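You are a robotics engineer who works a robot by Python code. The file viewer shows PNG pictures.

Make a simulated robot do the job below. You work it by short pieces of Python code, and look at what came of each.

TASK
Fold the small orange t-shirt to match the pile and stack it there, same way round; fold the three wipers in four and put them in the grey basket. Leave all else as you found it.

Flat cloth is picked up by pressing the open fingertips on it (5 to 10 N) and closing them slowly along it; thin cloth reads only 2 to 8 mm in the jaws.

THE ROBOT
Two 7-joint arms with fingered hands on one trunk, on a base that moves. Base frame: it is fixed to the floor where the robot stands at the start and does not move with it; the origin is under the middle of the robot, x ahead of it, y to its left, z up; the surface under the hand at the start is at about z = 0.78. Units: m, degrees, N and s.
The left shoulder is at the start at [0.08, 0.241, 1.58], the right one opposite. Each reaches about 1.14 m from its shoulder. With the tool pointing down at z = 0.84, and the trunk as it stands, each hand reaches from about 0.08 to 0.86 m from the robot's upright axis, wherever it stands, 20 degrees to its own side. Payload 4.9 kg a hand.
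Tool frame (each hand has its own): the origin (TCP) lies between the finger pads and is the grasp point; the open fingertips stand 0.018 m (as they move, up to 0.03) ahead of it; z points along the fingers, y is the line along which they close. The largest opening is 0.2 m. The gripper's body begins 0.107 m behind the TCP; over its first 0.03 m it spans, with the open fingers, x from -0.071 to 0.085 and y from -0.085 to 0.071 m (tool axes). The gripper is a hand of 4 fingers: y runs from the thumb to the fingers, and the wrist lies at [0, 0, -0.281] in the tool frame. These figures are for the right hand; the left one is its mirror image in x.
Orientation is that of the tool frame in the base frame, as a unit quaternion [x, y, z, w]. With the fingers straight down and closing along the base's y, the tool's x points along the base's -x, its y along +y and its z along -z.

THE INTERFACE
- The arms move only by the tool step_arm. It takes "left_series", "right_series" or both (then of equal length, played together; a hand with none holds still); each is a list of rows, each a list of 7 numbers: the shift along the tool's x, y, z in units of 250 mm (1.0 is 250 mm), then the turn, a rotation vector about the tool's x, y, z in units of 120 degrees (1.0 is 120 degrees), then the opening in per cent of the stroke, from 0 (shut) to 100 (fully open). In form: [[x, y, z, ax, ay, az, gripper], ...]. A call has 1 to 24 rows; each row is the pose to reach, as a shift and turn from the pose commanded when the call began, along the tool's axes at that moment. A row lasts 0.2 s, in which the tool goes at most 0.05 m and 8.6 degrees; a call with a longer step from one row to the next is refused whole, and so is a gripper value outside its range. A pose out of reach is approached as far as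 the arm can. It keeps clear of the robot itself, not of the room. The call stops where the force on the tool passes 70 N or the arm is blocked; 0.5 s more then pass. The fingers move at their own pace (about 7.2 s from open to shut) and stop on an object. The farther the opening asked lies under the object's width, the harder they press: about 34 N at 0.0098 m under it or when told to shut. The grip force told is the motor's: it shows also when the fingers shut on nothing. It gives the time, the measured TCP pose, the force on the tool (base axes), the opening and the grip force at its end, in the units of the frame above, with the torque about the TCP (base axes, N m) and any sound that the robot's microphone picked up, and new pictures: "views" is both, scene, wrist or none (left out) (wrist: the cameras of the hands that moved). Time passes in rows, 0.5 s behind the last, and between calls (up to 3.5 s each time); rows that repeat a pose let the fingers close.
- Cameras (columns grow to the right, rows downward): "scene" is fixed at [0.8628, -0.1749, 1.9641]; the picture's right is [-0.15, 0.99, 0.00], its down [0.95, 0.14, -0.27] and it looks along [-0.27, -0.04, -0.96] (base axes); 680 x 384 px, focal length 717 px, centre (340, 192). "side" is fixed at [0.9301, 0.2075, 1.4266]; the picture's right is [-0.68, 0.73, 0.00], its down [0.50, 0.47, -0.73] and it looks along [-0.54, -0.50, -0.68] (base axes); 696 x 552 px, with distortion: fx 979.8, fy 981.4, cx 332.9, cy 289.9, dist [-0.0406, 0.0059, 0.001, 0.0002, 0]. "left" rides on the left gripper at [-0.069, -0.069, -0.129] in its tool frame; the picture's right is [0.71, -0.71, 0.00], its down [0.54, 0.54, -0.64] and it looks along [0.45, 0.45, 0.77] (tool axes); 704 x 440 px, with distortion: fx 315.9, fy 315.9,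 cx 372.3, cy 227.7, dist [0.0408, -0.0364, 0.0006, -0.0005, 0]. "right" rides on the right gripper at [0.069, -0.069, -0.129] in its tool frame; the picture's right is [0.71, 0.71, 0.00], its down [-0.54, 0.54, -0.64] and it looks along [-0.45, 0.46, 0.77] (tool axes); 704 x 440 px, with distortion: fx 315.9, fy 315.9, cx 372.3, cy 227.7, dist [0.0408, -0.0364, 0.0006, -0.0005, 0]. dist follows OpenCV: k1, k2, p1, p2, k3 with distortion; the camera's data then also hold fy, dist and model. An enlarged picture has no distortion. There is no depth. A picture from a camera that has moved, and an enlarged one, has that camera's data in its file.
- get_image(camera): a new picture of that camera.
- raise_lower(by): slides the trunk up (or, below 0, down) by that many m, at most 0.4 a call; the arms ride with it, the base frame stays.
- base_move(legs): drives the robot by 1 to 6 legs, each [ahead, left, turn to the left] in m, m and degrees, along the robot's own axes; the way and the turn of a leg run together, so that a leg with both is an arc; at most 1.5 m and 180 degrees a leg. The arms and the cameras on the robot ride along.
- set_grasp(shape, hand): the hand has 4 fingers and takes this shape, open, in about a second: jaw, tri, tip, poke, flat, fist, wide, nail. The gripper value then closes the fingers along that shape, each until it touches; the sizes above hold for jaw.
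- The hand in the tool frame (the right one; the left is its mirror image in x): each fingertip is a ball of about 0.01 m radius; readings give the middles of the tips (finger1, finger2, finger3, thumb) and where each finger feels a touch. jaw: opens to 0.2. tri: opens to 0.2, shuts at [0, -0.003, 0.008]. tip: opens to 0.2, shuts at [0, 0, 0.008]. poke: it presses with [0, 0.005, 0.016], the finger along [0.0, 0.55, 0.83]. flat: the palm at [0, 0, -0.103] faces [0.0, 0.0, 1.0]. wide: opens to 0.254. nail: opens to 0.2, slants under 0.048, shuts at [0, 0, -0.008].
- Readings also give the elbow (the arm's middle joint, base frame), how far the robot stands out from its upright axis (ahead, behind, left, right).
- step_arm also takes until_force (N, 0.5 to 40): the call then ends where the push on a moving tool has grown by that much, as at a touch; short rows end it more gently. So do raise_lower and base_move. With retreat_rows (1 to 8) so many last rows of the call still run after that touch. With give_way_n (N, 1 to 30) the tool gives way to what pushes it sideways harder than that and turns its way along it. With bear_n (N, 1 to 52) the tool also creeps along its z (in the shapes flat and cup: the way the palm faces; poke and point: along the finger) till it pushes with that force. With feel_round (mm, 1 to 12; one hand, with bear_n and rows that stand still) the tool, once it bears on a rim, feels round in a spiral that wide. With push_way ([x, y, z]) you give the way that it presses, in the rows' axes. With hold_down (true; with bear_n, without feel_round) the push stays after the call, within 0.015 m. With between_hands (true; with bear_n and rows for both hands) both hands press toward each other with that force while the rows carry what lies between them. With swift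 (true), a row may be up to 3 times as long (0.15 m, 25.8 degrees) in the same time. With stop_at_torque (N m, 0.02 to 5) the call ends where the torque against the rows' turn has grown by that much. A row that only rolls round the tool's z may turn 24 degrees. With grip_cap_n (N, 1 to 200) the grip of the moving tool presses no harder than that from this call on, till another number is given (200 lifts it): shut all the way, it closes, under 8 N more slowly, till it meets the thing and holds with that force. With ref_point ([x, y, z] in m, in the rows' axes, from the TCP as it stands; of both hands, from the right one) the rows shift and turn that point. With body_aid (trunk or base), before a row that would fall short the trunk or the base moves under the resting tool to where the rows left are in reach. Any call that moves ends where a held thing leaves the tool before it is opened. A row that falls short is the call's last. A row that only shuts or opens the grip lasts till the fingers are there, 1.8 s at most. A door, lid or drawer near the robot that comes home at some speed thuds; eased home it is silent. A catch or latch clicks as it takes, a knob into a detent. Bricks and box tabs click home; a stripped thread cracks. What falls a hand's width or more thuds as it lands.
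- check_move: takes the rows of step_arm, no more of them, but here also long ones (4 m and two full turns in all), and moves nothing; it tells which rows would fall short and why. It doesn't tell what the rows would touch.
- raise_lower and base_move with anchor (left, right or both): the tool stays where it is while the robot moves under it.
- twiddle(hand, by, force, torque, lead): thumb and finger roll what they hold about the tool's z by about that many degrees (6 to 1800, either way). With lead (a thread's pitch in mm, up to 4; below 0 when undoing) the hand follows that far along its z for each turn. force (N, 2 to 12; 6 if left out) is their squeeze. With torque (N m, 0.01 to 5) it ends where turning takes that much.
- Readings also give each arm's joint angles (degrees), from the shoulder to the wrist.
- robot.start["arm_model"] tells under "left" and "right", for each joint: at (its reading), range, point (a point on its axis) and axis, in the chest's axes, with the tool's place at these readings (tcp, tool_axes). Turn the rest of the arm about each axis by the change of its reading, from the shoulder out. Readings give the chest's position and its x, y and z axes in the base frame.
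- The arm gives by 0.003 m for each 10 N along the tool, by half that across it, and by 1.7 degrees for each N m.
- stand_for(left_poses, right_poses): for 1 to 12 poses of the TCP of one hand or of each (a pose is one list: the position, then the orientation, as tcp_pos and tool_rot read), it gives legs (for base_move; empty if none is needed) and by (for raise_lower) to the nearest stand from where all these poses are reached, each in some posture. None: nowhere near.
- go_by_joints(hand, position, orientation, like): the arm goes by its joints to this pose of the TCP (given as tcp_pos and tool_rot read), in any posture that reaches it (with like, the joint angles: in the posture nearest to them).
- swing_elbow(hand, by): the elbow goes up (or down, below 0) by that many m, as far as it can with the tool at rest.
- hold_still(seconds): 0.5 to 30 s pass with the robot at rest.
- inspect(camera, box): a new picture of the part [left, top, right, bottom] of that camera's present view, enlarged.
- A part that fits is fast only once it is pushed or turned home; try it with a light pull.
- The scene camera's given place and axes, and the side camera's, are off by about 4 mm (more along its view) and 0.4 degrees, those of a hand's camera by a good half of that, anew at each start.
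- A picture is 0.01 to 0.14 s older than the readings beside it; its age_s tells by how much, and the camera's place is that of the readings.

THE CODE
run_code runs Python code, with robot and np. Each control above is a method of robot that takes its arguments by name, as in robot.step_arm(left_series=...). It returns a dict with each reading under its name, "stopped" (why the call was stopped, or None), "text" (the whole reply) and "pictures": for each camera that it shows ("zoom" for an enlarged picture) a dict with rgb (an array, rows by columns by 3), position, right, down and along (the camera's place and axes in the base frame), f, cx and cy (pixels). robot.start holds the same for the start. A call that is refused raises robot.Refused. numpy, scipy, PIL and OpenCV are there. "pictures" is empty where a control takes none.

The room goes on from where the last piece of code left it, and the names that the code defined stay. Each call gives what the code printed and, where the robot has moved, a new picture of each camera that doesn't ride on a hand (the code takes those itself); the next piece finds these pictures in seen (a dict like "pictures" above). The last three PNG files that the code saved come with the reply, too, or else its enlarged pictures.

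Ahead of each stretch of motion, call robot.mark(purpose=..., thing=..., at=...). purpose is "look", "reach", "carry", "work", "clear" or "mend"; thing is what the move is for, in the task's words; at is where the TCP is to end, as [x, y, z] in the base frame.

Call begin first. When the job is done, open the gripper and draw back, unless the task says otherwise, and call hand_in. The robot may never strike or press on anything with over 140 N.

Request:
begin()

```text
The code runs in /workdir/runs/start0.
time: 0.0
left_tcp_pos: [0.5819, 0.079, 1.0076]
left_tool_rot: [0.0, 1.0, 0.001, -0.001]
left_wrist_force: [0.0, 0.0, 0.0]
left_wrist_torque: [0.0, 0.0, 0.0]
left_gripper_width: 0.1999
left_gripper_force: 0.1
left_shape: jaw
left_fingertips: [[-0.1102, -0.0001, 0.0076], [0.001, 0.1096, 0.0075], [0.1101, -0.0006, 0.008], [-0.0005, -0.1097, 0.0075]]
left_joint angles: [-77.5, 45.9, 93.1, 103.4, -46.2, -97.0, 65.7]
left_elbow: [0.19, -0.062, 1.267]
right_tcp_pos: [0.5113, -0.445, 0.9212]
right_tool_rot: [0.0, 1.0, 0.0, 0.0]
right_wrist_force: [0.0, 0.0, 0.0]
right_wrist_torque: [0.0, 0.0, 0.0]
right_gripper_width: 0.1999
right_gripper_force: 0.1
right_shape: jaw
right_fingertips: [[0.1089, 0.0007, 0.0084], [-0.0002, 0.1085, 0.0089], [-0.1091, 0.0001, 0.0083], [-0.0007, -0.11, 0.0078]]
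right_joint angles: [6.1, 3.1, 20.0, 102.3, -1.1, -105.1, -116.4]
right_elbow: [0.141, -0.262, 1.1359]
trunk travel left (down, up): [-0.598, 0.242]
robot x, y, heading: [0.0012, -0.0014, -0.2]
stands out: [0.7, 0.3, 0.34, 0.57]
chest position: [0.0049, -0.0028, 1.5801]
chest axes: [[1.0, 0.0, -0.0031], [0.0, 1.0, 0.0017], [0.0031, -0.0017, 1.0]]
at 0 s; pictures: scene, side
```

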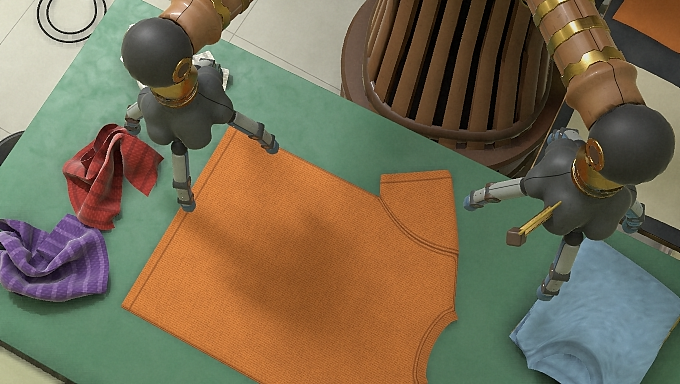

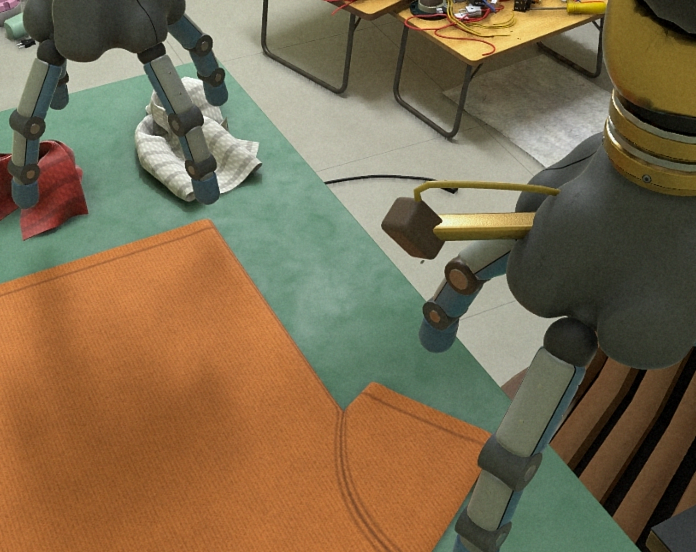

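```python
from PIL import Image
import cv2, json
print(robot.start.keys())
print(robot.start['arm_model'])
pics={}
for c in ['scene','side','left','right']:
    r=robot.get_image(camera=c)
    p=r['pictures'][c]; pics[c]=p
    print(c,{k:v for k,v in p.items() if k!='rgb'})
Image.fromarray(pics['left']['rgb']).resize((1408,880),Image.LANCZOS).save('l.png')
Image.fromarray(pics['right']['rgb']).resize((1408,880),Image.LANCZOS).save('r.png')
Image.fromarray(pics['scene']['rgb']).resize((1360,768),Image.LANCZOS).save('s.png')
```

```text
dict_keys(['stopped', 'text', 'time', 'left_tcp_pos', 'left_tool_rot', 'left_wrist_force', 'left_wrist_torque', 'left_gripper_width', 'left_gripper_force', 'left_shape', 'left_fingertips', 'left_joint angles', 'left_elbow', 'right_tcp_pos', 'right_tool_rot', 'right_wrist_force', 'right_wrist_torque', 'right_gripper_width', 'right_gripper_force', 'right_shape', 'right_fingertips', 'right_joint angles', 'right_elbow', 'trunk travel left (down, up)', 'robot x, y, heading', 'stands out', 'chest position', 'chest axes', 'pictures', 'arm_model'])
{'left': {'at': [-77.48, 45.91, 93.12, 103.43, -46.2, -97.03, 65.67], 'range': [[-107.0, 107.0], [-66.0, 124.0], [-147.0, 147.0], [2.0, 147.0], [-164.0, 164.0], [-115.0, 115.0], [-172.0, 172.0]], 'point': [[0.0748, 0.2439, 0.1103], [0.0751, 0.2437, 0.0], [0.0963, 0.1495, -0.0932], [0.1857, -0.0599, -0.3119], [0.3207, -0.0317, -0.3236], [0.5744, 0.0833, -0.2884], [0.5747, 0.0831, -0.3584]], 'axis': [[-0.0031, 0.0017, 1.0], [-0.9762, -0.2168, -0.0026], [-0.1579, 0.7024, 0.6941], [0.2015, -0.6652, 0.719], [-0.9036, -0.4095, -0.1257], [0.4123, -0.911, 0.0042], [-0.0047, 0.0025, 1.0]], 'slides': [False, False, False, False, False, False, False], 'tcp': [0.5757, 0.0826, -0.5691], 'tool_axes': [[-1.0, -0.0003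, -0.0047], [-0.0002, 1.0, -0.0025], [0.0047, -0.0025, -1.0]]}, 'right': {'at': [6.13, 3.08, 20.02, 102.35, -1.09, -105.1, -116.44], 'range': [[-107.0, 107.0], [-66.0, 124.0], [-147.0, 147.0], [2.0, 147.0], [-164.0, 164.0], [-115.0, 115.0], [-172.0, 172.0]], 'point': [[0.0748, -0.238, 0.1111], [0.0751, -0.2382, 0.0008], [0.0827, -0.2392, -0.1331], [0.1375, -0.2598, -0.4434], [0.2618, -0.3206, -0.4481], [0.5041, -0.4409, -0.3734], [0.5045, -0.4411, -0.4434]], 'axis': [[0.0031, -0.0017, -1.0], [-0.1068, -0.9943, 0.0014], [0.0566, -0.0075, -0.9984], [-0.4402, -0.8977, -0.0182], [0.8633, -0.4287, 0.2663], [-0.4448, -0.8956, 0.0001], [0.0054, -0.0028, -1.0]], 'slides': [False, False, False, False, False, False, False], 'tcp': [0.5056, -0.4417, -0.6541], 'tool_axes': [[-1.0, -0.0005, -0.0054], [-0.0005, 1.0, -0.0028], [0.0054, -0.0028, -1.0]]}}
scene {'position': array([ 0.8628, -0.1749,  1.9641]), 'right': array([-0.1466,  0.9892,  0.    ]), 'down': array([ 0.9525,  0.1411, -0.2699]), 'along': array([-0.2669, -0.0396, -0.9629]), 'f': 716.6, 'cx': 340.0, 'cy': 192.0, 'age_s': 0.076}
side {'position': array([0.9301, 0.2075, 1.4266]), 'right': array([-0.6844,  0.7291,  0.    ]), 'down': array([ 0.4953,  0.465 , -0.7338]), 'along': array([-0.535 , -0.5022, -0.6794]), 'f': 979.8, 'cx': 332.9, 'cy': 289.9, 'fy': 981.4, 'dist': array([-0.0406,  0.0059,  0.001 ,  0.0002,  0.    ]), 'model': 'radial', 'age_s': 0.069}
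left {'position': array([0.651 , 0.0092, 1.1368]), 'right': array([-0.7065, -0.7077,  0.0016]), 'down': array([-0.5411,  0.5417,  0.6434]), 'along': array([-0.4562,  0.4537, -0.7656]), 'f': 315.9, 'cx': 372.3, 'cy': 227.7, 'fy': 315.9, 'dist': array([ 0.0408, -0.0364,  0.0006, -0.0005,  0.    ]), 'model': 'radial', 'age_s': 0.019}
right {'position': array([ 0.4412, -0.5138,  1.0504]), 'right': array([-7.078e-01,  7.064e-01, -3.000e-04]), 'down': array([0.5415, 0.5428, 0.642 ]), 'along': array([ 0.4537,  0.4542, -0.7668]), 'f': 315.9, 'cx': 372.3, 'cy': 227.7, 'fy': 315.9, 'dist': array([ 0.0408, -0.0364,  0.0006, -0.0005,  0.    ]), 'model': 'radial', 'age_s': 0.033}
at 0 s; pictures: l.png, r.png, s.png
```

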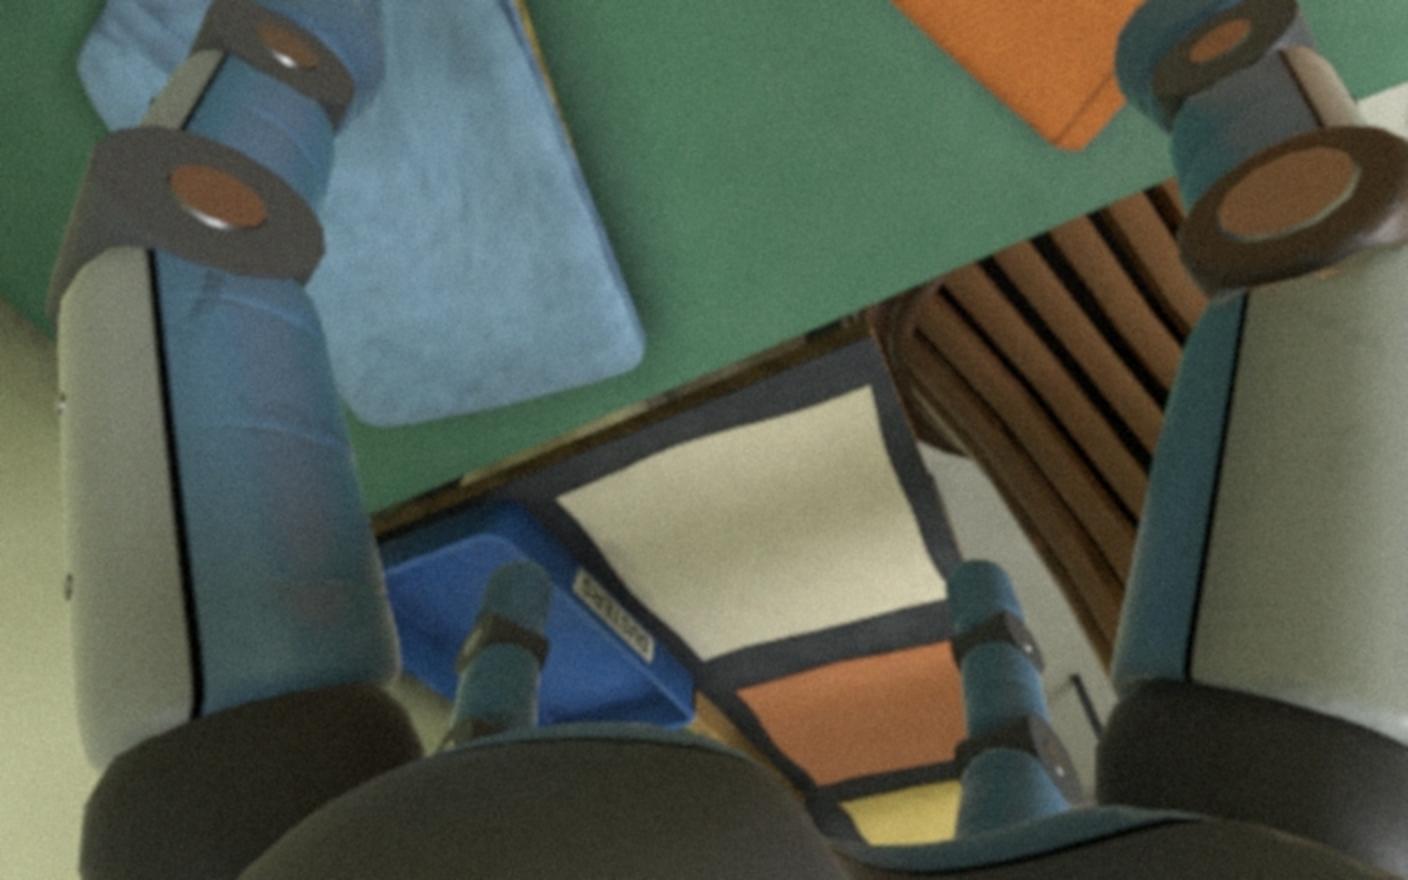

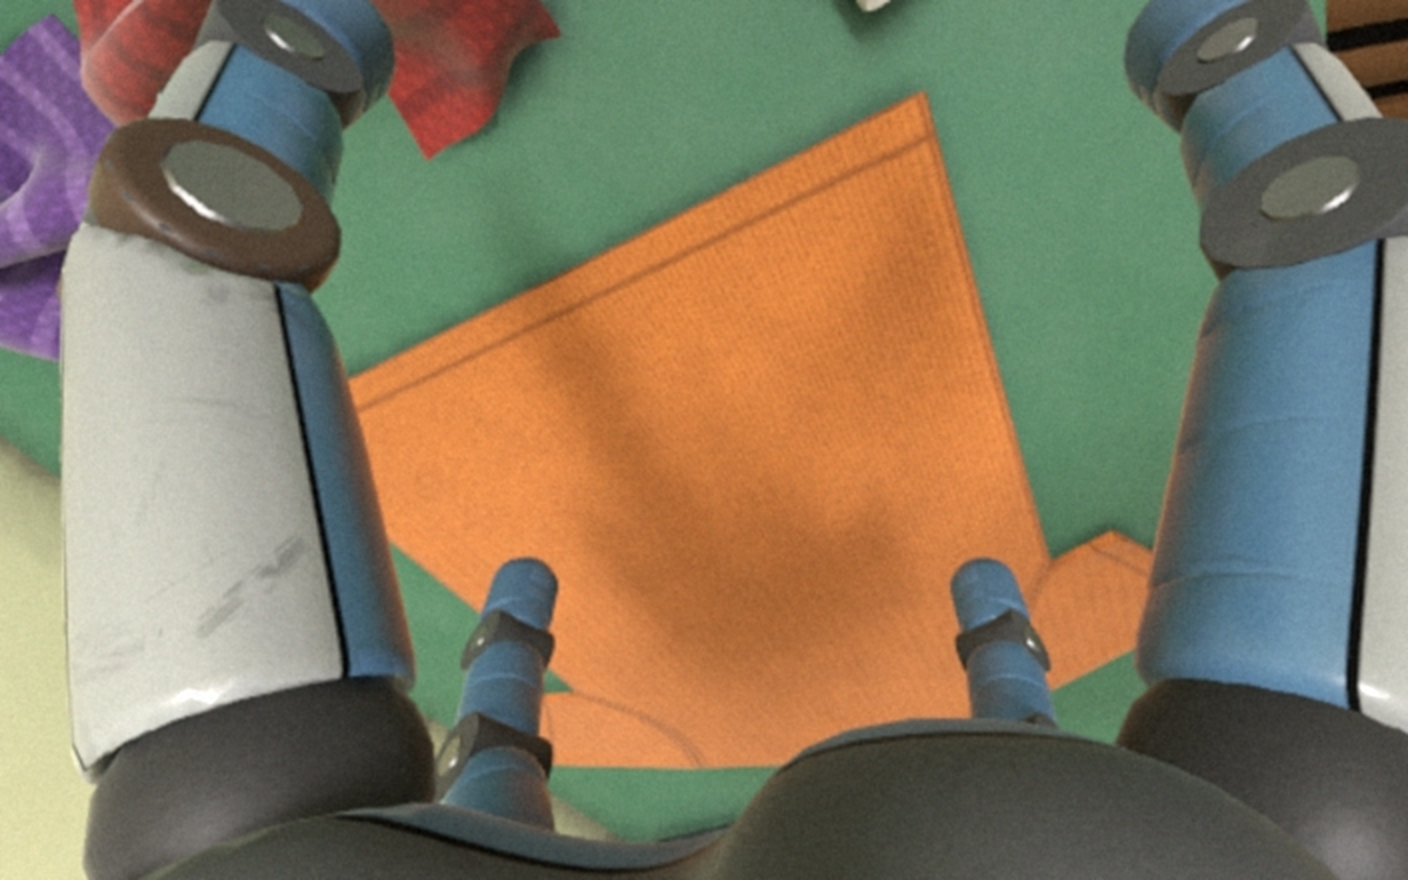

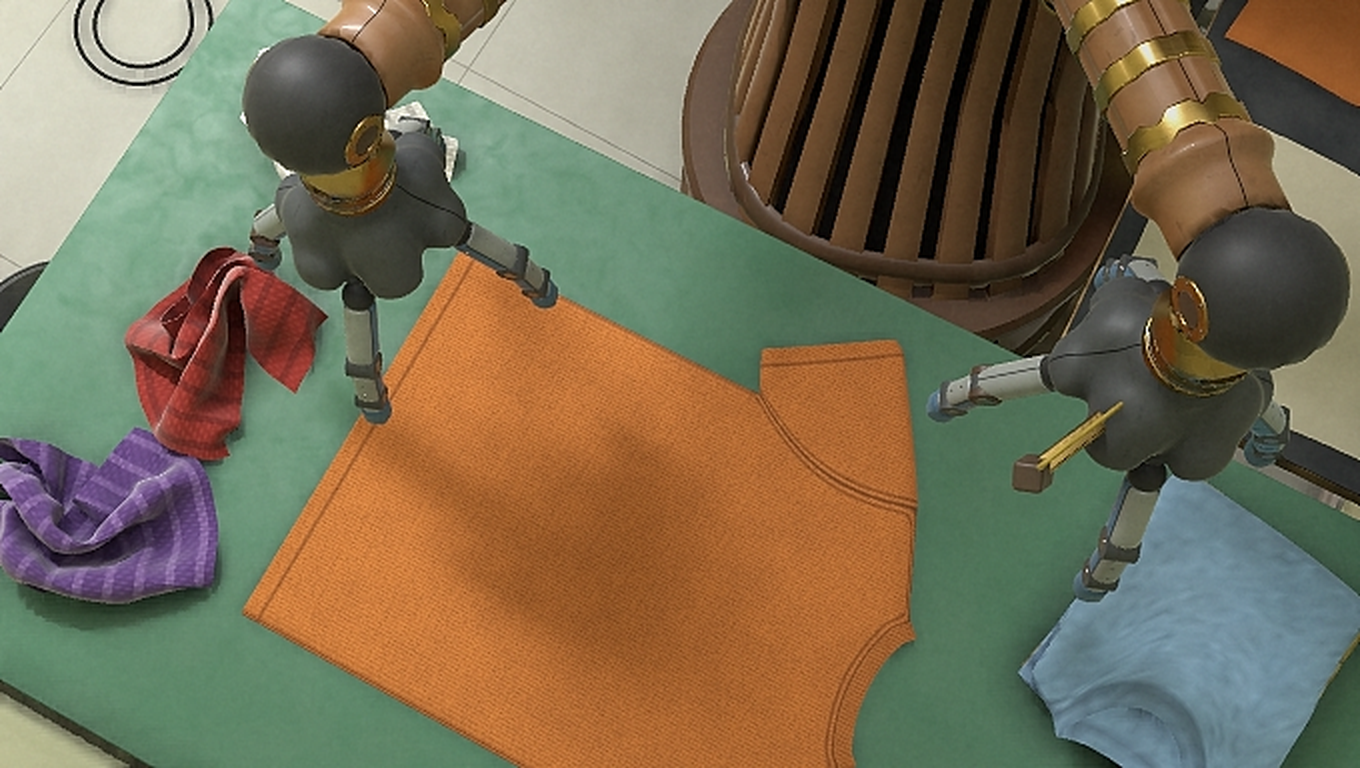

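```python
from scipy.spatial.transform import Rotation as Rot
from PIL import ImageDraw
def Kd(p):
    K=np.array([[p['f'],0,p['cx']],[0,p.get('fy',p['f']),p['cy']],[0,0,1.]])
    d=np.array(p['dist'],float) if 'dist' in p and p['dist'] is not None else np.zeros(5)
    return K,d
def Rm(p): return np.array([p['right'],p['down'],p['along']],float)
def ray(p,uv):
    K,d=Kd(p); uv=np.array(uv,float).reshape(-1,1,2)
    n=cv2.undistortPoints(uv,K,d).reshape(-1,2)
    return np.c_[n,np.ones(len(n))]@Rm(p)
def bp(p,uv,z=0.78):
    r=ray(p,uv); o=np.array(p['position'])
    t=(z-o[2])/r[:,2]
    out=o+r*t[:,None]
    return out[0] if np.array(uv).ndim==1 else out
def proj(p,P):
    P=np.array(P,float); one=P.ndim==1; P=P.reshape(-1,3)
    c=(P-np.array(p['position']))@Rm(p).T
    K,d=Kd(p); z=np.where(c[:,2]>1e-3,c[:,2],np.nan)
    x=c[:,0]/z;y=c[:,1]/z;r2=x*x+y*y
    k=1+d[0]*r2+d[1]*r2*r2+d[4]*r2**3
    xd=x*k+2*d[2]*x*y+d[3]*(r2+2*x*x); yd=y*k+d[2]*(r2+2*y*y)+2*d[3]*x*y
    uv=np.c_[K[0,0]*xd+K[0,2],K[1,1]*yd+K[1,2]]
    uv[r2>2.3]=np.nan
    return uv[0] if one else uv
def tri(obs):
    A=np.zeros((3,3));b=np.zeros(3)
    for p,uv in obs:
        r=ray(p,uv)[0]; r/=np.linalg.norm(r); M=np.eye(3)-np.outer(r,r); A+=M; b+=M@np.array(p['position'])
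    X=np.linalg.solve(A,b)
    return X,[np.round(proj(p,X)-np.array(uv),1) for p,uv in obs]
def ortho(p,xr=(0.0,1.1),yr=(-1.0,0.6),z=0.78,res=0.00125,grid=0.1):
    # up = +x, left = +y
    xs=np.arange(xr[1],xr[0],-res); ys=np.arange(yr[1],yr[0],-res)
    X,Y=np.meshgrid(xs,ys,indexing='ij')
    uv=proj(p,np.c_[X.ravel(),Y.ravel(),np.full(X.size,z)])
    uv=np.nan_to_num(uv,nan=-10).astype(np.float32).reshape(X.shape+(2,))
    im=Image.fromarray(cv2.remap(p['rgb'],uv[...,0],uv[...,1],cv2.INTER_CUBIC))
    if grid:
        d=ImageDraw.Draw(im,'RGBA')
        for x in np.arange(np.ceil(xr[0]/grid)*grid,xr[1],grid):
            v=(xr[1]-x)/res; d.line([(0,v),(im.width,v)],fill=(255,255,255,70)); d.text((2,v),f'x{x:.2f}',fill=(255,255,0))
        for y in np.arange(np.ceil(yr[0]/grid)*grid,yr[1],grid):
            u=(yr[1]-y)/res; d.line([(u,0),(u,im.height)],fill=(255,255,255,70)); d.text((u+2,2),f'y{y:.2f}',fill=(255,255,0))
    return im
ortho(pics['scene']).save('o1.png')
ortho(pics['right']).save('o2.png')
ortho(pics['left'],xr=(-0.5,1.0),yr=(-0.4,1.2)).save('o3.png')
print(tri([(pics['scene'],(381,174.5)),(pics['side'],(373,382)),(pics['right'],(556,265.5))]))
print(tri([(pics['scene'],(380,197)),(pics['side'],(343,410)),(pics['right'],(525,280))]))
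print(tri([(pics['scene'],(451,170)),(pics['left'],(539,75))]))
print(tri([(pics['side'],(211,220)),(pics['right'],(462,46))]))
```

```text
(array([ 0.48827212, -0.15856696,  0.78408155]), [array([ 0.2, -3.3]), array([0.5, 2.3]), array([-4.4,  1.3])])
(array([ 0.52827082, -0.15608195,  0.78184285]), [array([-0.5, -3.2]), array([1.5, 3.2]), array([-3.6,  1.5])])
(array([ 0.47877728, -0.04350293,  0.81209916]), [array([-0.4,  0.4]), array([-0.,  1.])])
(array([ 0.4303756 , -0.4340271 ,  0.78349992]), [array([ 2. , -0.7]), array([-3.1,  0.8])])
at 0 s; pictures: o1.png, o2.png, o3.png
```

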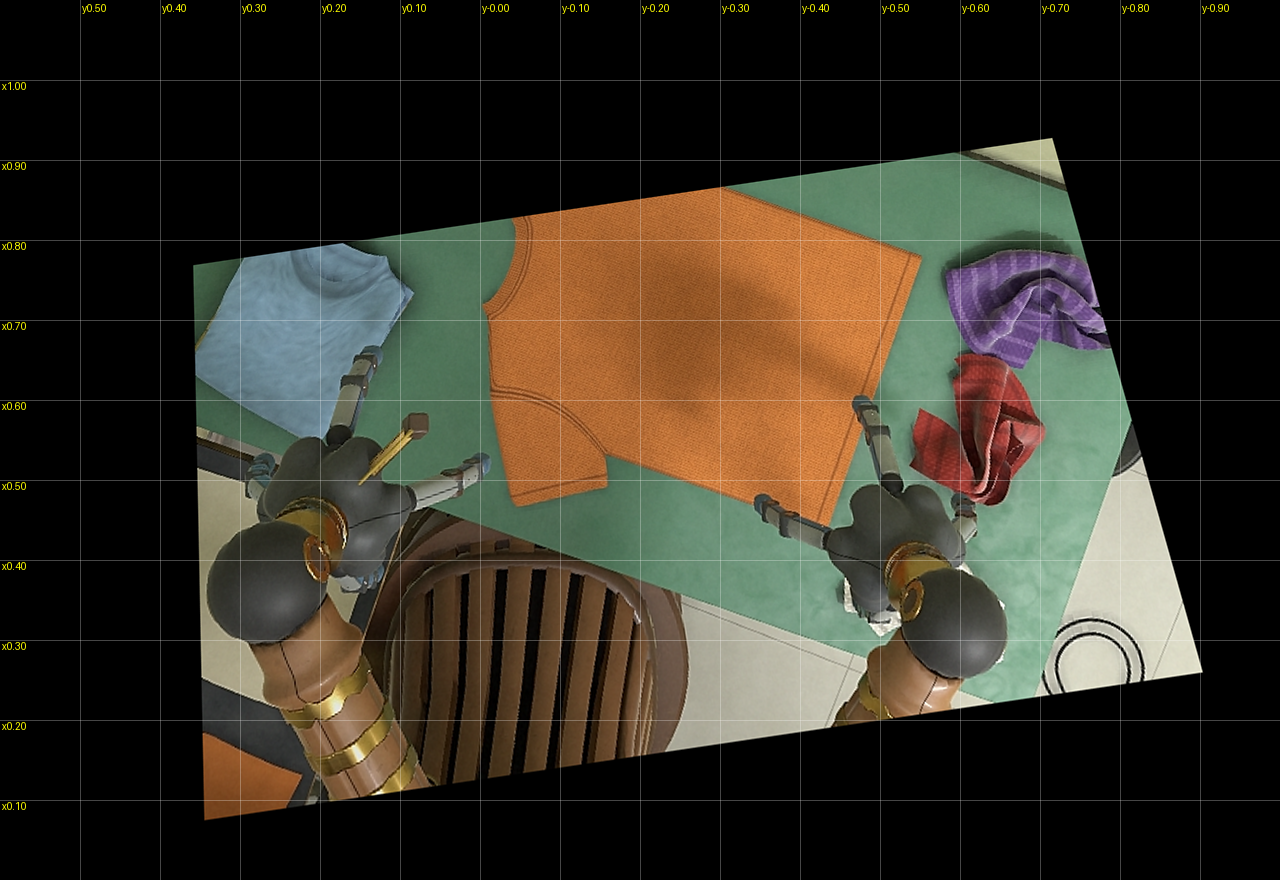

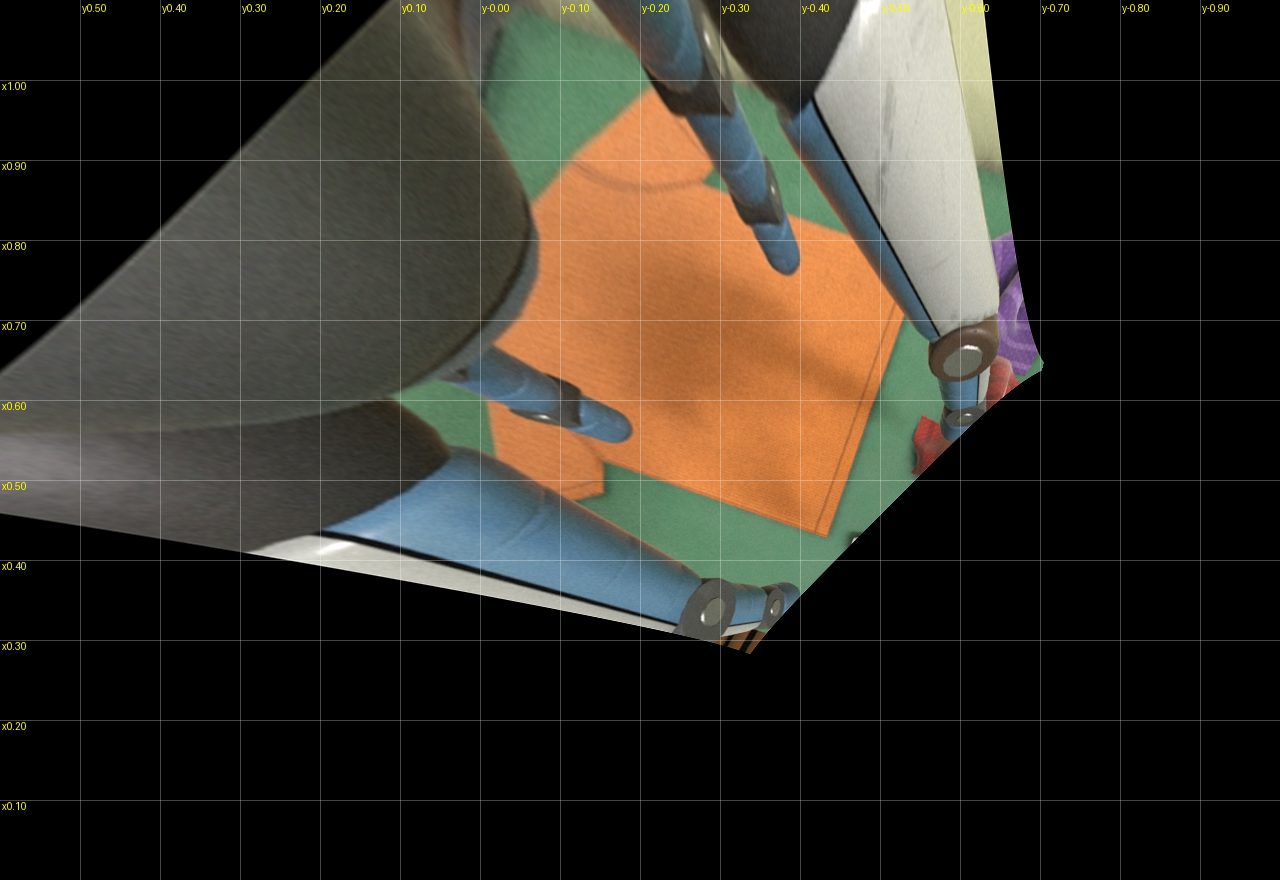

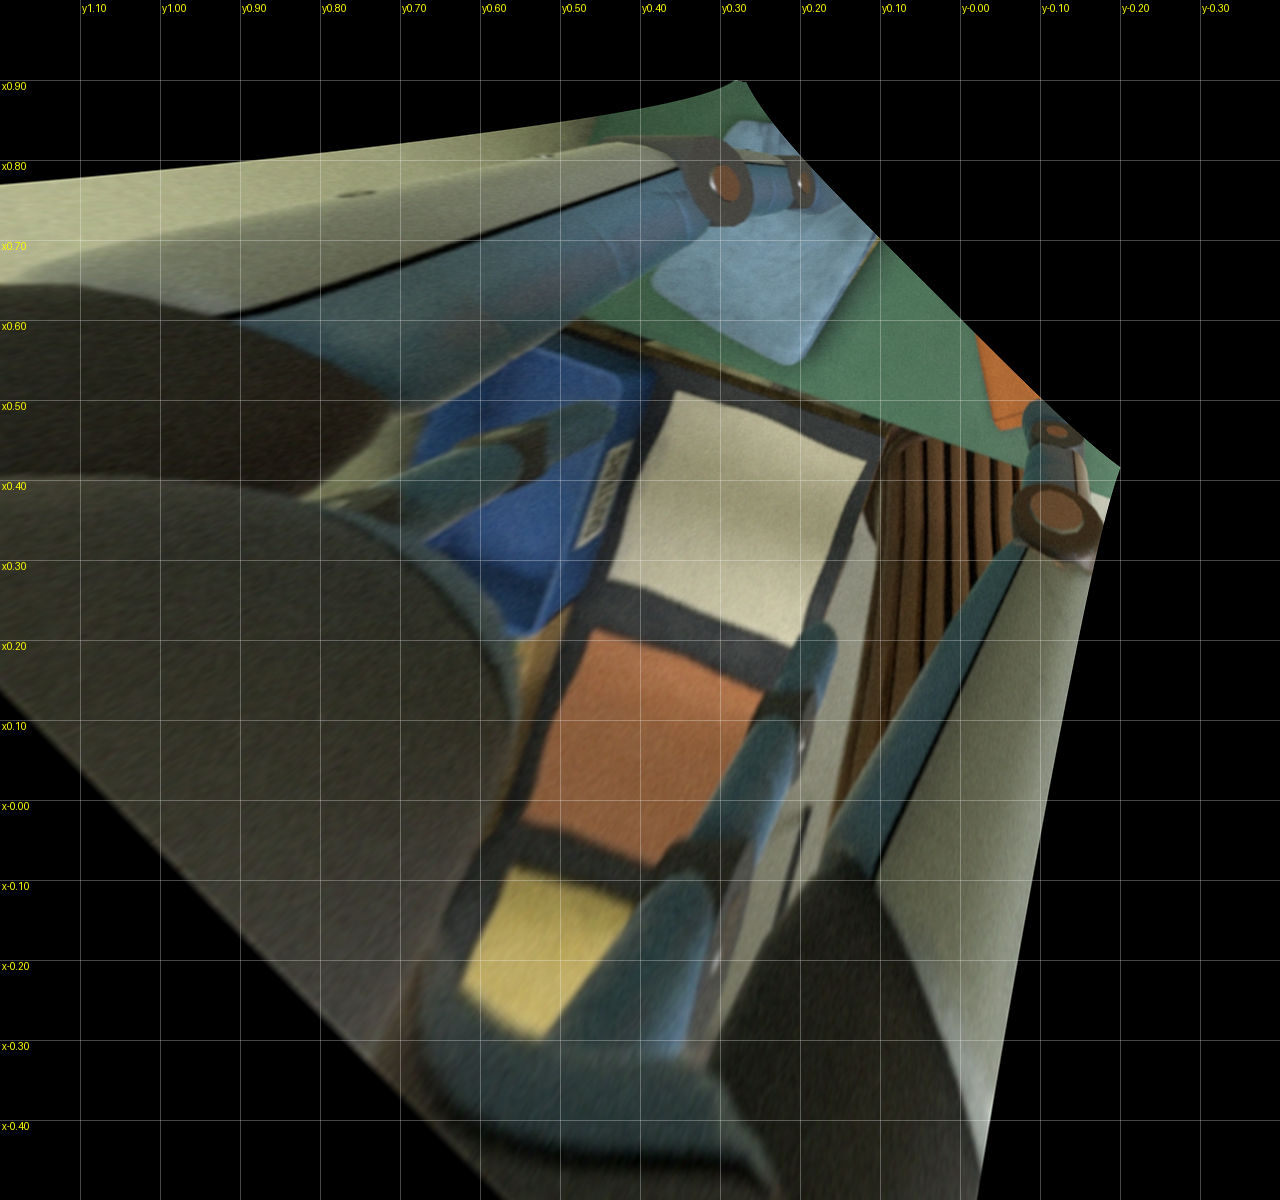

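```python
def zoom(cam,box,name=None):
    r=robot.inspect(camera=cam,box=box); p=r['pictures']['zoom']
    if name: Image.fromarray(p['rgb']).save(name)
    return p
z1=zoom('scene',[490,220,680,384],'z1.png'); print(z1['rgb'].shape,{k:v for k,v in z1.items() if k!='rgb'})
z2=zoom('scene',[350,230,510,384],'z2.png')
z3=zoom('left',[20,0,350,230],'z3.png')
```

```text
(384, 680, 3) {'position': array([ 0.8628, -0.1749,  1.9641]), 'right': array([-0.1466,  0.9892,  0.    ]), 'down': array([ 0.9525,  0.1411, -0.2699]), 'along': array([-0.2669, -0.0396, -0.9629]), 'f': 1677.8, 'cx': -116.1, 'cy': -65.6, 'age_s': 0.076}
at 0 s; pictures: z1.png, z2.png, z3.png
```

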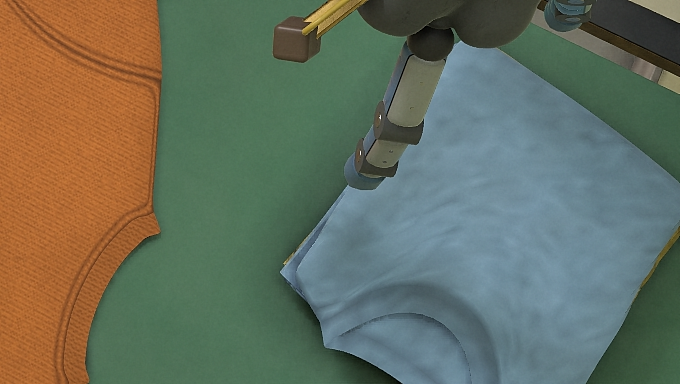

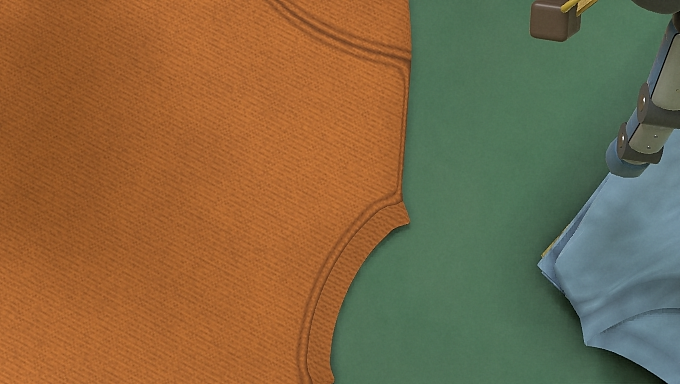

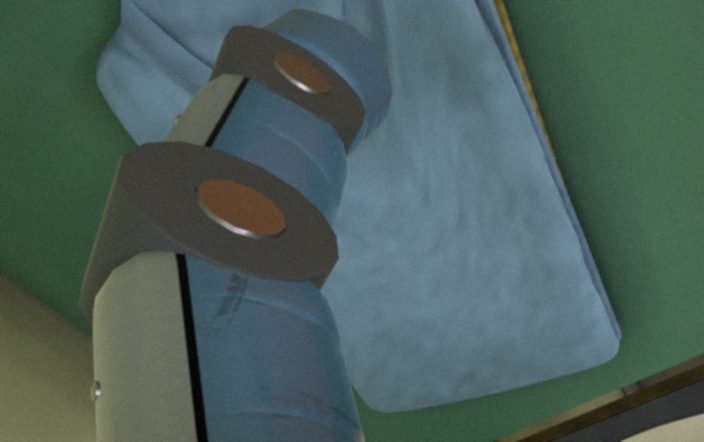

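```python
z4=zoom('scene',[520,0,680,290],'z4.png')
def blend(z,xr,yr,res=0.001):
    a=ortho(pics['scene'],xr,yr,z,res);b=ortho(pics['left'],xr,yr,z,res)
    return Image.blend(a,b,0.5)
ims=[blend(z,(-0.2,0.6),(0.05,0.65),0.0015) for z in (0.55,0.62,0.69,0.76)]
W=Image.new('RGB',(sum(i.width for i in ims),ims[0].height))
x=0
for i in ims: W.paste(i,(x,0)); x+=i.width
W.save('b1.png')
ims=[blend(z,(0.5,0.9),(0.05,0.42),0.0008) for z in (0.79,0.81,0.83)]
W=Image.new('RGB',(sum(i.width for i in ims),ims[0].height))
x=0
for i in ims: W.paste(i,(x,0)); x+=i.width
W.save('b2.png')
```

```text
at 0 s; pictures: z4.png, b1.png, b2.png
```

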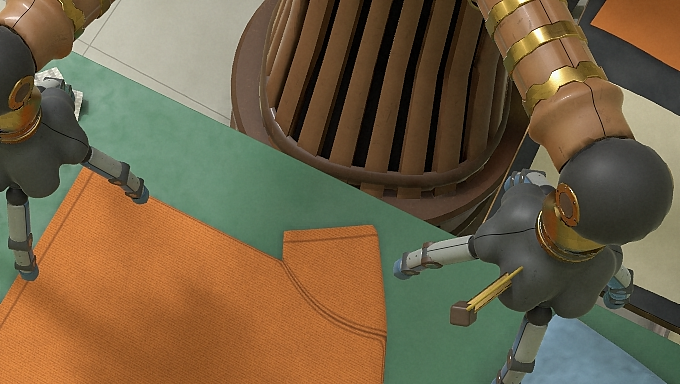

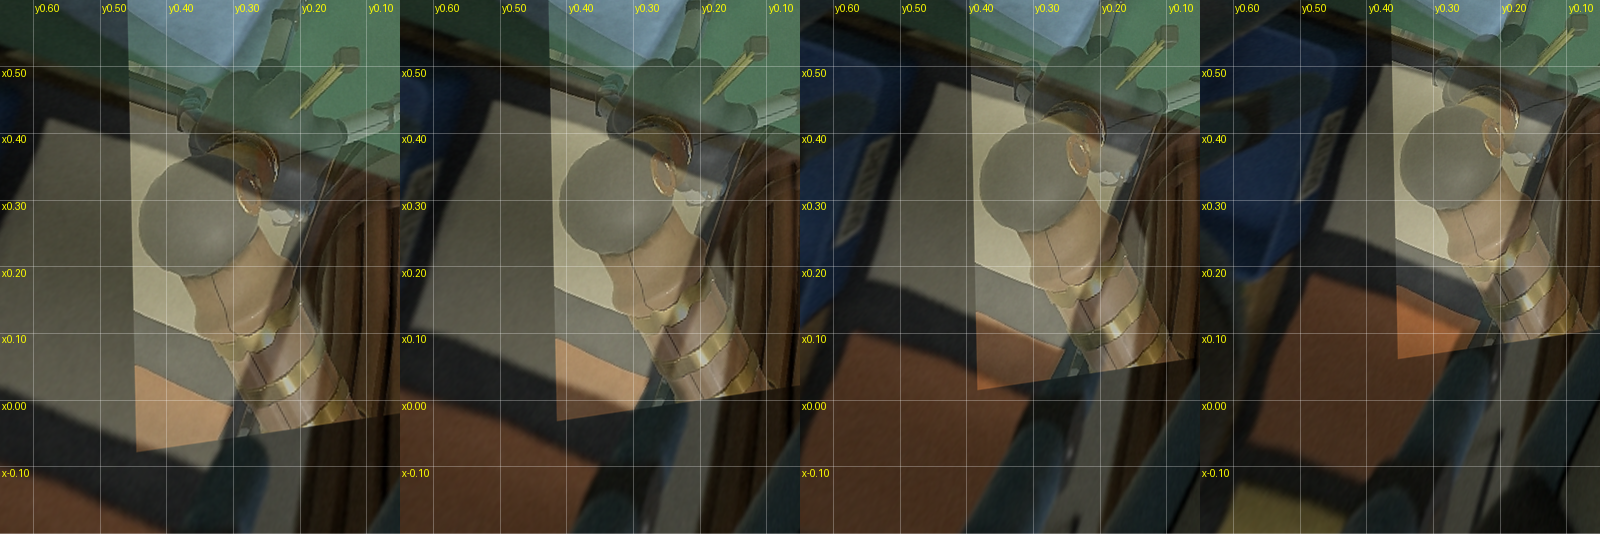

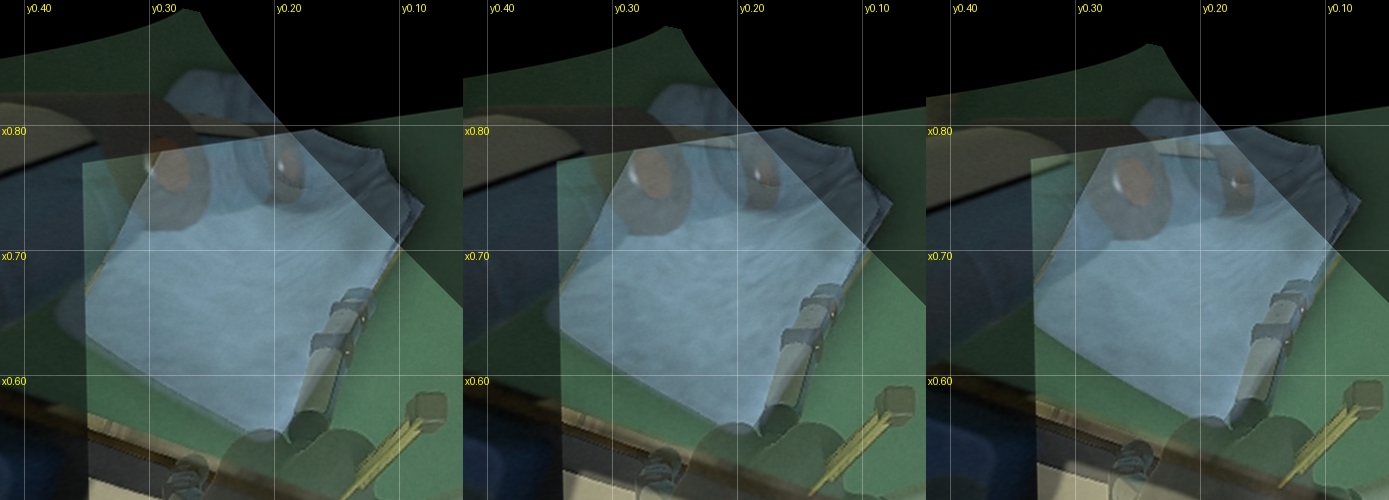

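```python
def crop(p,c,r=20,s=8):
    x,y=int(round(c[0])),int(round(c[1]))
    im=Image.fromarray(p['rgb']).crop((x-r,y-r,x+r,y+r)).resize((2*r*s,2*r*s),Image.BICUBIC)
    d=ImageDraw.Draw(im); cx=(c[0]-(x-r)+0.5)*s; cy=(c[1]-(y-r)+0.5)*s
    d.line([(cx-8,cy),(cx+8,cy)],fill=(255,0,255)); d.line([(cx,cy-8),(cx,cy+8)],fill=(255,0,255))
    d.text((2,2),f'{c[0]:.1f},{c[1]:.1f}',fill=(255,255,0))
    return im
def sheet(ims,n,name):
    w=max(i.width for i in ims);h=max(i.height for i in ims)
    W=Image.new('RGB',(w*min(n,len(ims)),h*((len(ims)+n-1)//n)))
    for k,i in enumerate(ims): W.paste(i,((k%n)*w,(k//n)*h))
    W.save(name)
S0=robot.start
def tips_world(st,h):
    R=Rot.from_quat(st[h+'_tool_rot']); return np.array(st[h+'_tcp_pos'])+R.apply(np.array(st[h+'_fingertips']))
L=[('scene',(381,174.5)),('scene',(380,197)),('scene',(451,170)),('scene',(122,306)),('scene',(148,196)),
   ('right',(556,265.5)),('right',(525,280)),('left',(539,75)),('right',(462,46)),('right',(214.5,79.5)),
   ('side',(373,382)),('side',(343,410)),('side',(211,220)),('side',(22,239)),('scene',(457,320))]
sheet([crop(pics[c],uv,15,8) for c,uv in L],5,'c1.png')
ims=[]
for c in ['scene','side']:
    for h in ['left','right']:
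        for t in tips_world(S0,h):
            uv=proj(pics[c],t)
            if 0<uv[0]<pics[c]['rgb'].shape[1] and 0<uv[1]<pics[c]['rgb'].shape[0]:
                ims.append(crop(pics[c],uv,15 if c=='scene' else 30,8 if c=='scene' else 4)); print(c,h,t.round(4),uv.round(1))
sheet(ims,5,'c2.png')
```

```text
scene left [0.6921 0.0789 0.9998] [545.2 291.2]
scene left [0.5809 0.1886 1.0003] [630.5 223.1]
scene left [0.4718 0.0784 0.9998] [555.7 138.4]
scene left [ 0.5824 -0.0307  0.9999] [472.  201.7]
scene right [ 0.4024 -0.4443  0.9128] [215.6  71.4]
scene right [ 0.5115 -0.3365  0.9123] [270.2 144.7]
scene right [ 0.6204 -0.4449  0.9129] [187.4 201.7]
scene right [ 0.512  -0.555   0.9134] [132.4 125.4]
side left [0.4718 0.0784 0.9998] [689.6 332.6]
side left [ 0.5824 -0.0307  0.9999] [438.7 339.6]
side right [ 0.4024 -0.4443  0.9128] [216.6  98.6]
side right [ 0.5115 -0.3365  0.9123] [205.6 193.9]
side right [ 0.6204 -0.4449  0.9129] [ 27.6 197.4]
side right [ 0.512  -0.555   0.9134] [ 57.6 100.9]
at 0 s; pictures: c1.png, c2.png
```

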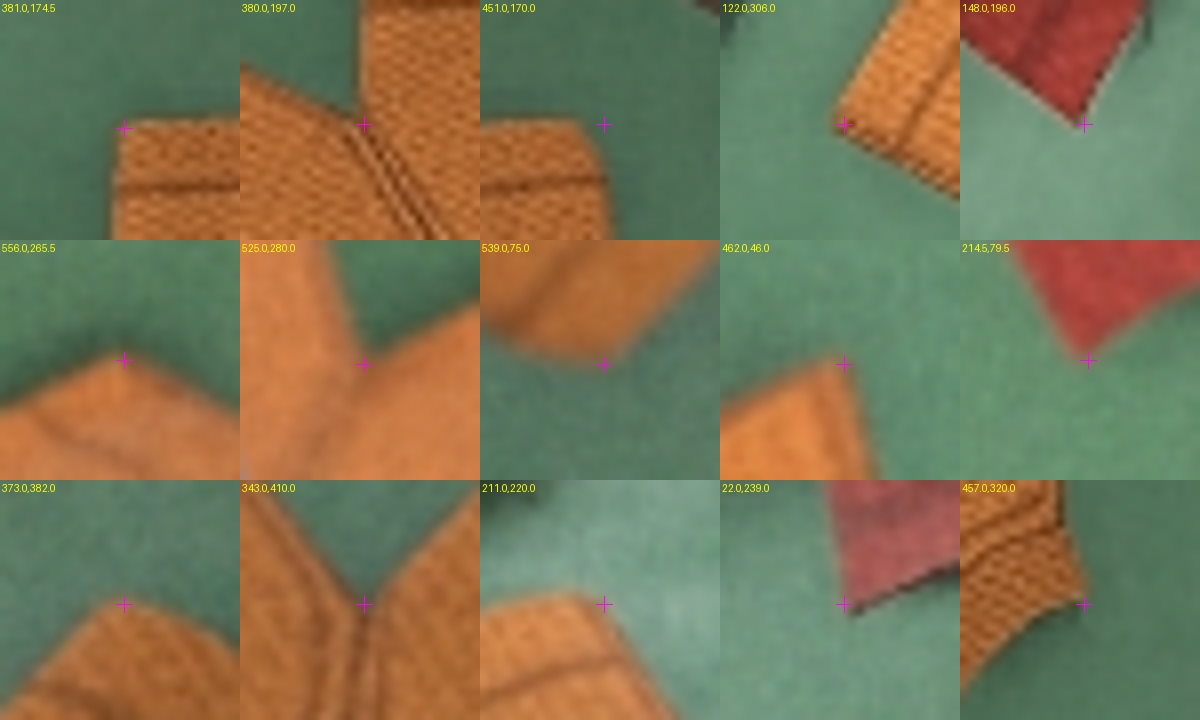

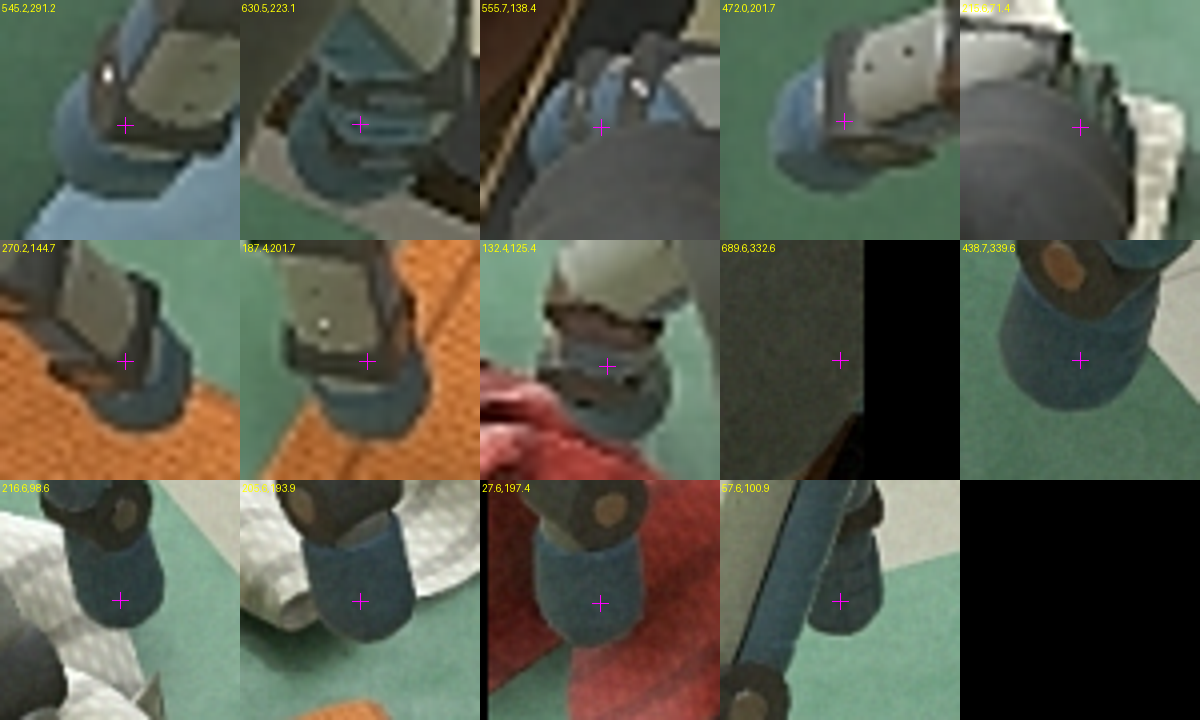

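```python
from scipy.optimize import least_squares
CAL={'scene':np.zeros(6),'side':np.zeros(6),'left':np.zeros(6),'right':np.zeros(6)}
def cal(p,name,c=None):
    c=CAL[name] if c is None else c
    R=Rm(p); U,_,Vt=np.linalg.svd(R); R=U@Vt
    q=dict(p); q['position']=np.array(p['position'])+c[:3]@R
    R2=Rot.from_rotvec(c[3:]).as_matrix()@R
    q['right'],q['down'],q['along']=R2
    return q
tl=tips_world(S0,'left');tr=tips_world(S0,'right')
known=[('scene',tl[0],(544.0,292.7)),('scene',tl[1],(629.3,225.3)),('scene',tl[3],(470.3,203.2)),('scene',tr[1],(271.8,146.9)),('scene',tr[2],(188.1,204.7)),('scene',tr[3],(133.5,128.0)),
 ('side',tl[3],(437.0,336.1)),('side',tr[0],(216.6,95.3)),('side',tr[1],(206.8,192.6)),('side',tr[2],(24.4,196.9)),('side',tr[3],(58.1,99.2))]
free=[[('scene',(380.5,173.7)),('right',(556,264.5)),('side',(373,380.5))],
      [('scene',(379.5,195.8)),('right',(525,279.5)),('side',(343,409.8))],
      [('scene',(448,169.5)),('left',(539,75.5))],
      [('right',(461.5,45.2)),('side',(208,218.3))],
      [('scene',(147.5,196)),('right',(214,80)),('side',(22.3,240.3))]]
def res(x):
    cs={n:x[6*i:6*i+6] for i,n in enumerate(CAL)}; P=x[24:].reshape(-1,3); r=[]
    cp={n:cal(pics[n],n,cs[n]) for n in cs}
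    for n in cs:
        k=1 if n in('scene','side') else 0.55
        r+=list(cs[n][:3]/(np.array([.003,.003,.006])*k))+list(cs[n][3:]/(np.radians(.3)*k))
    for n,X,uv in known: r+=list((proj(cp[n],X)-uv)/(0.8 if n=='scene' else 1.5))
    for X,o in zip(P,free):
        for n,uv in o: r+=list((proj(cp[n],X)-uv)/0.8)
    r+=list((P[1:4,2]-P[0,2])/0.002)
    return np.array(r)
x0=np.r_[np.zeros(24),np.concatenate([bp(pics[o[0][0]],o[0][1]) for o in free])]
s=least_squares(res,x0,x_scale=0.003)
for i,n in enumerate(CAL): CAL[n]=s.x[6*i:6*i+6]; print(n,(CAL[n][:3]*1000).round(1),np.degrees(CAL[n][3:]).round(2))
print(s.x[24:].reshape(-1,3).round(4), s.cost)
cp={n:cal(pics[n],n) for n in pics}
ZS=0.783
P=s.x[24:].reshape(-1,3)
hemN=P[3]; hemF=bp(cp['scene'],(120.7,306),ZS); print(hemN,hemF,np.linalg.norm(hemF-hemN))
e=(hemF-hemN)[:2]; print('hem dir',np.degrees(np.arctan2(e[1],e[0])))
e=(P[1]-P[3])[:2]; print('near side dir',np.degrees(np.arctan2(e[1],e[0]))-90)
e=(bp(cp['scene'],(260,383),ZS)-hemF)[:2]; print('far side dir',np.degrees(np.arctan2(e[1],e[0]))-90)
```

```text
scene [ 1.2  0.  -5.8] [-0.19  0.07 -0.03]
side [ 0.   1.1 -0.1] [ 0.06 -0.05 -0.11]
left [-0.6  0.5  2.2] [0.04 0.05 0.  ]
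right [-3.3  1.5  1.8] [0.13 0.1  0.08]
[[ 0.4874 -0.1595  0.7839]
 [ 0.5281 -0.1571  0.7822]
 [ 0.4643 -0.0457  0.7843]
 [ 0.4336 -0.4349  0.7842]
 [ 0.5864 -0.5517  0.7809]] 14.470246849418283
[ 0.43363684 -0.43485057  0.78421889] [ 0.77722543 -0.55328939  0.783     ] 0.36343136935947556
hem dir -19.019642930801492
near side dir -18.772741305073154
far side dir -19.30379359286819
at 0 s; pictures: none, as the robot has not moved
```

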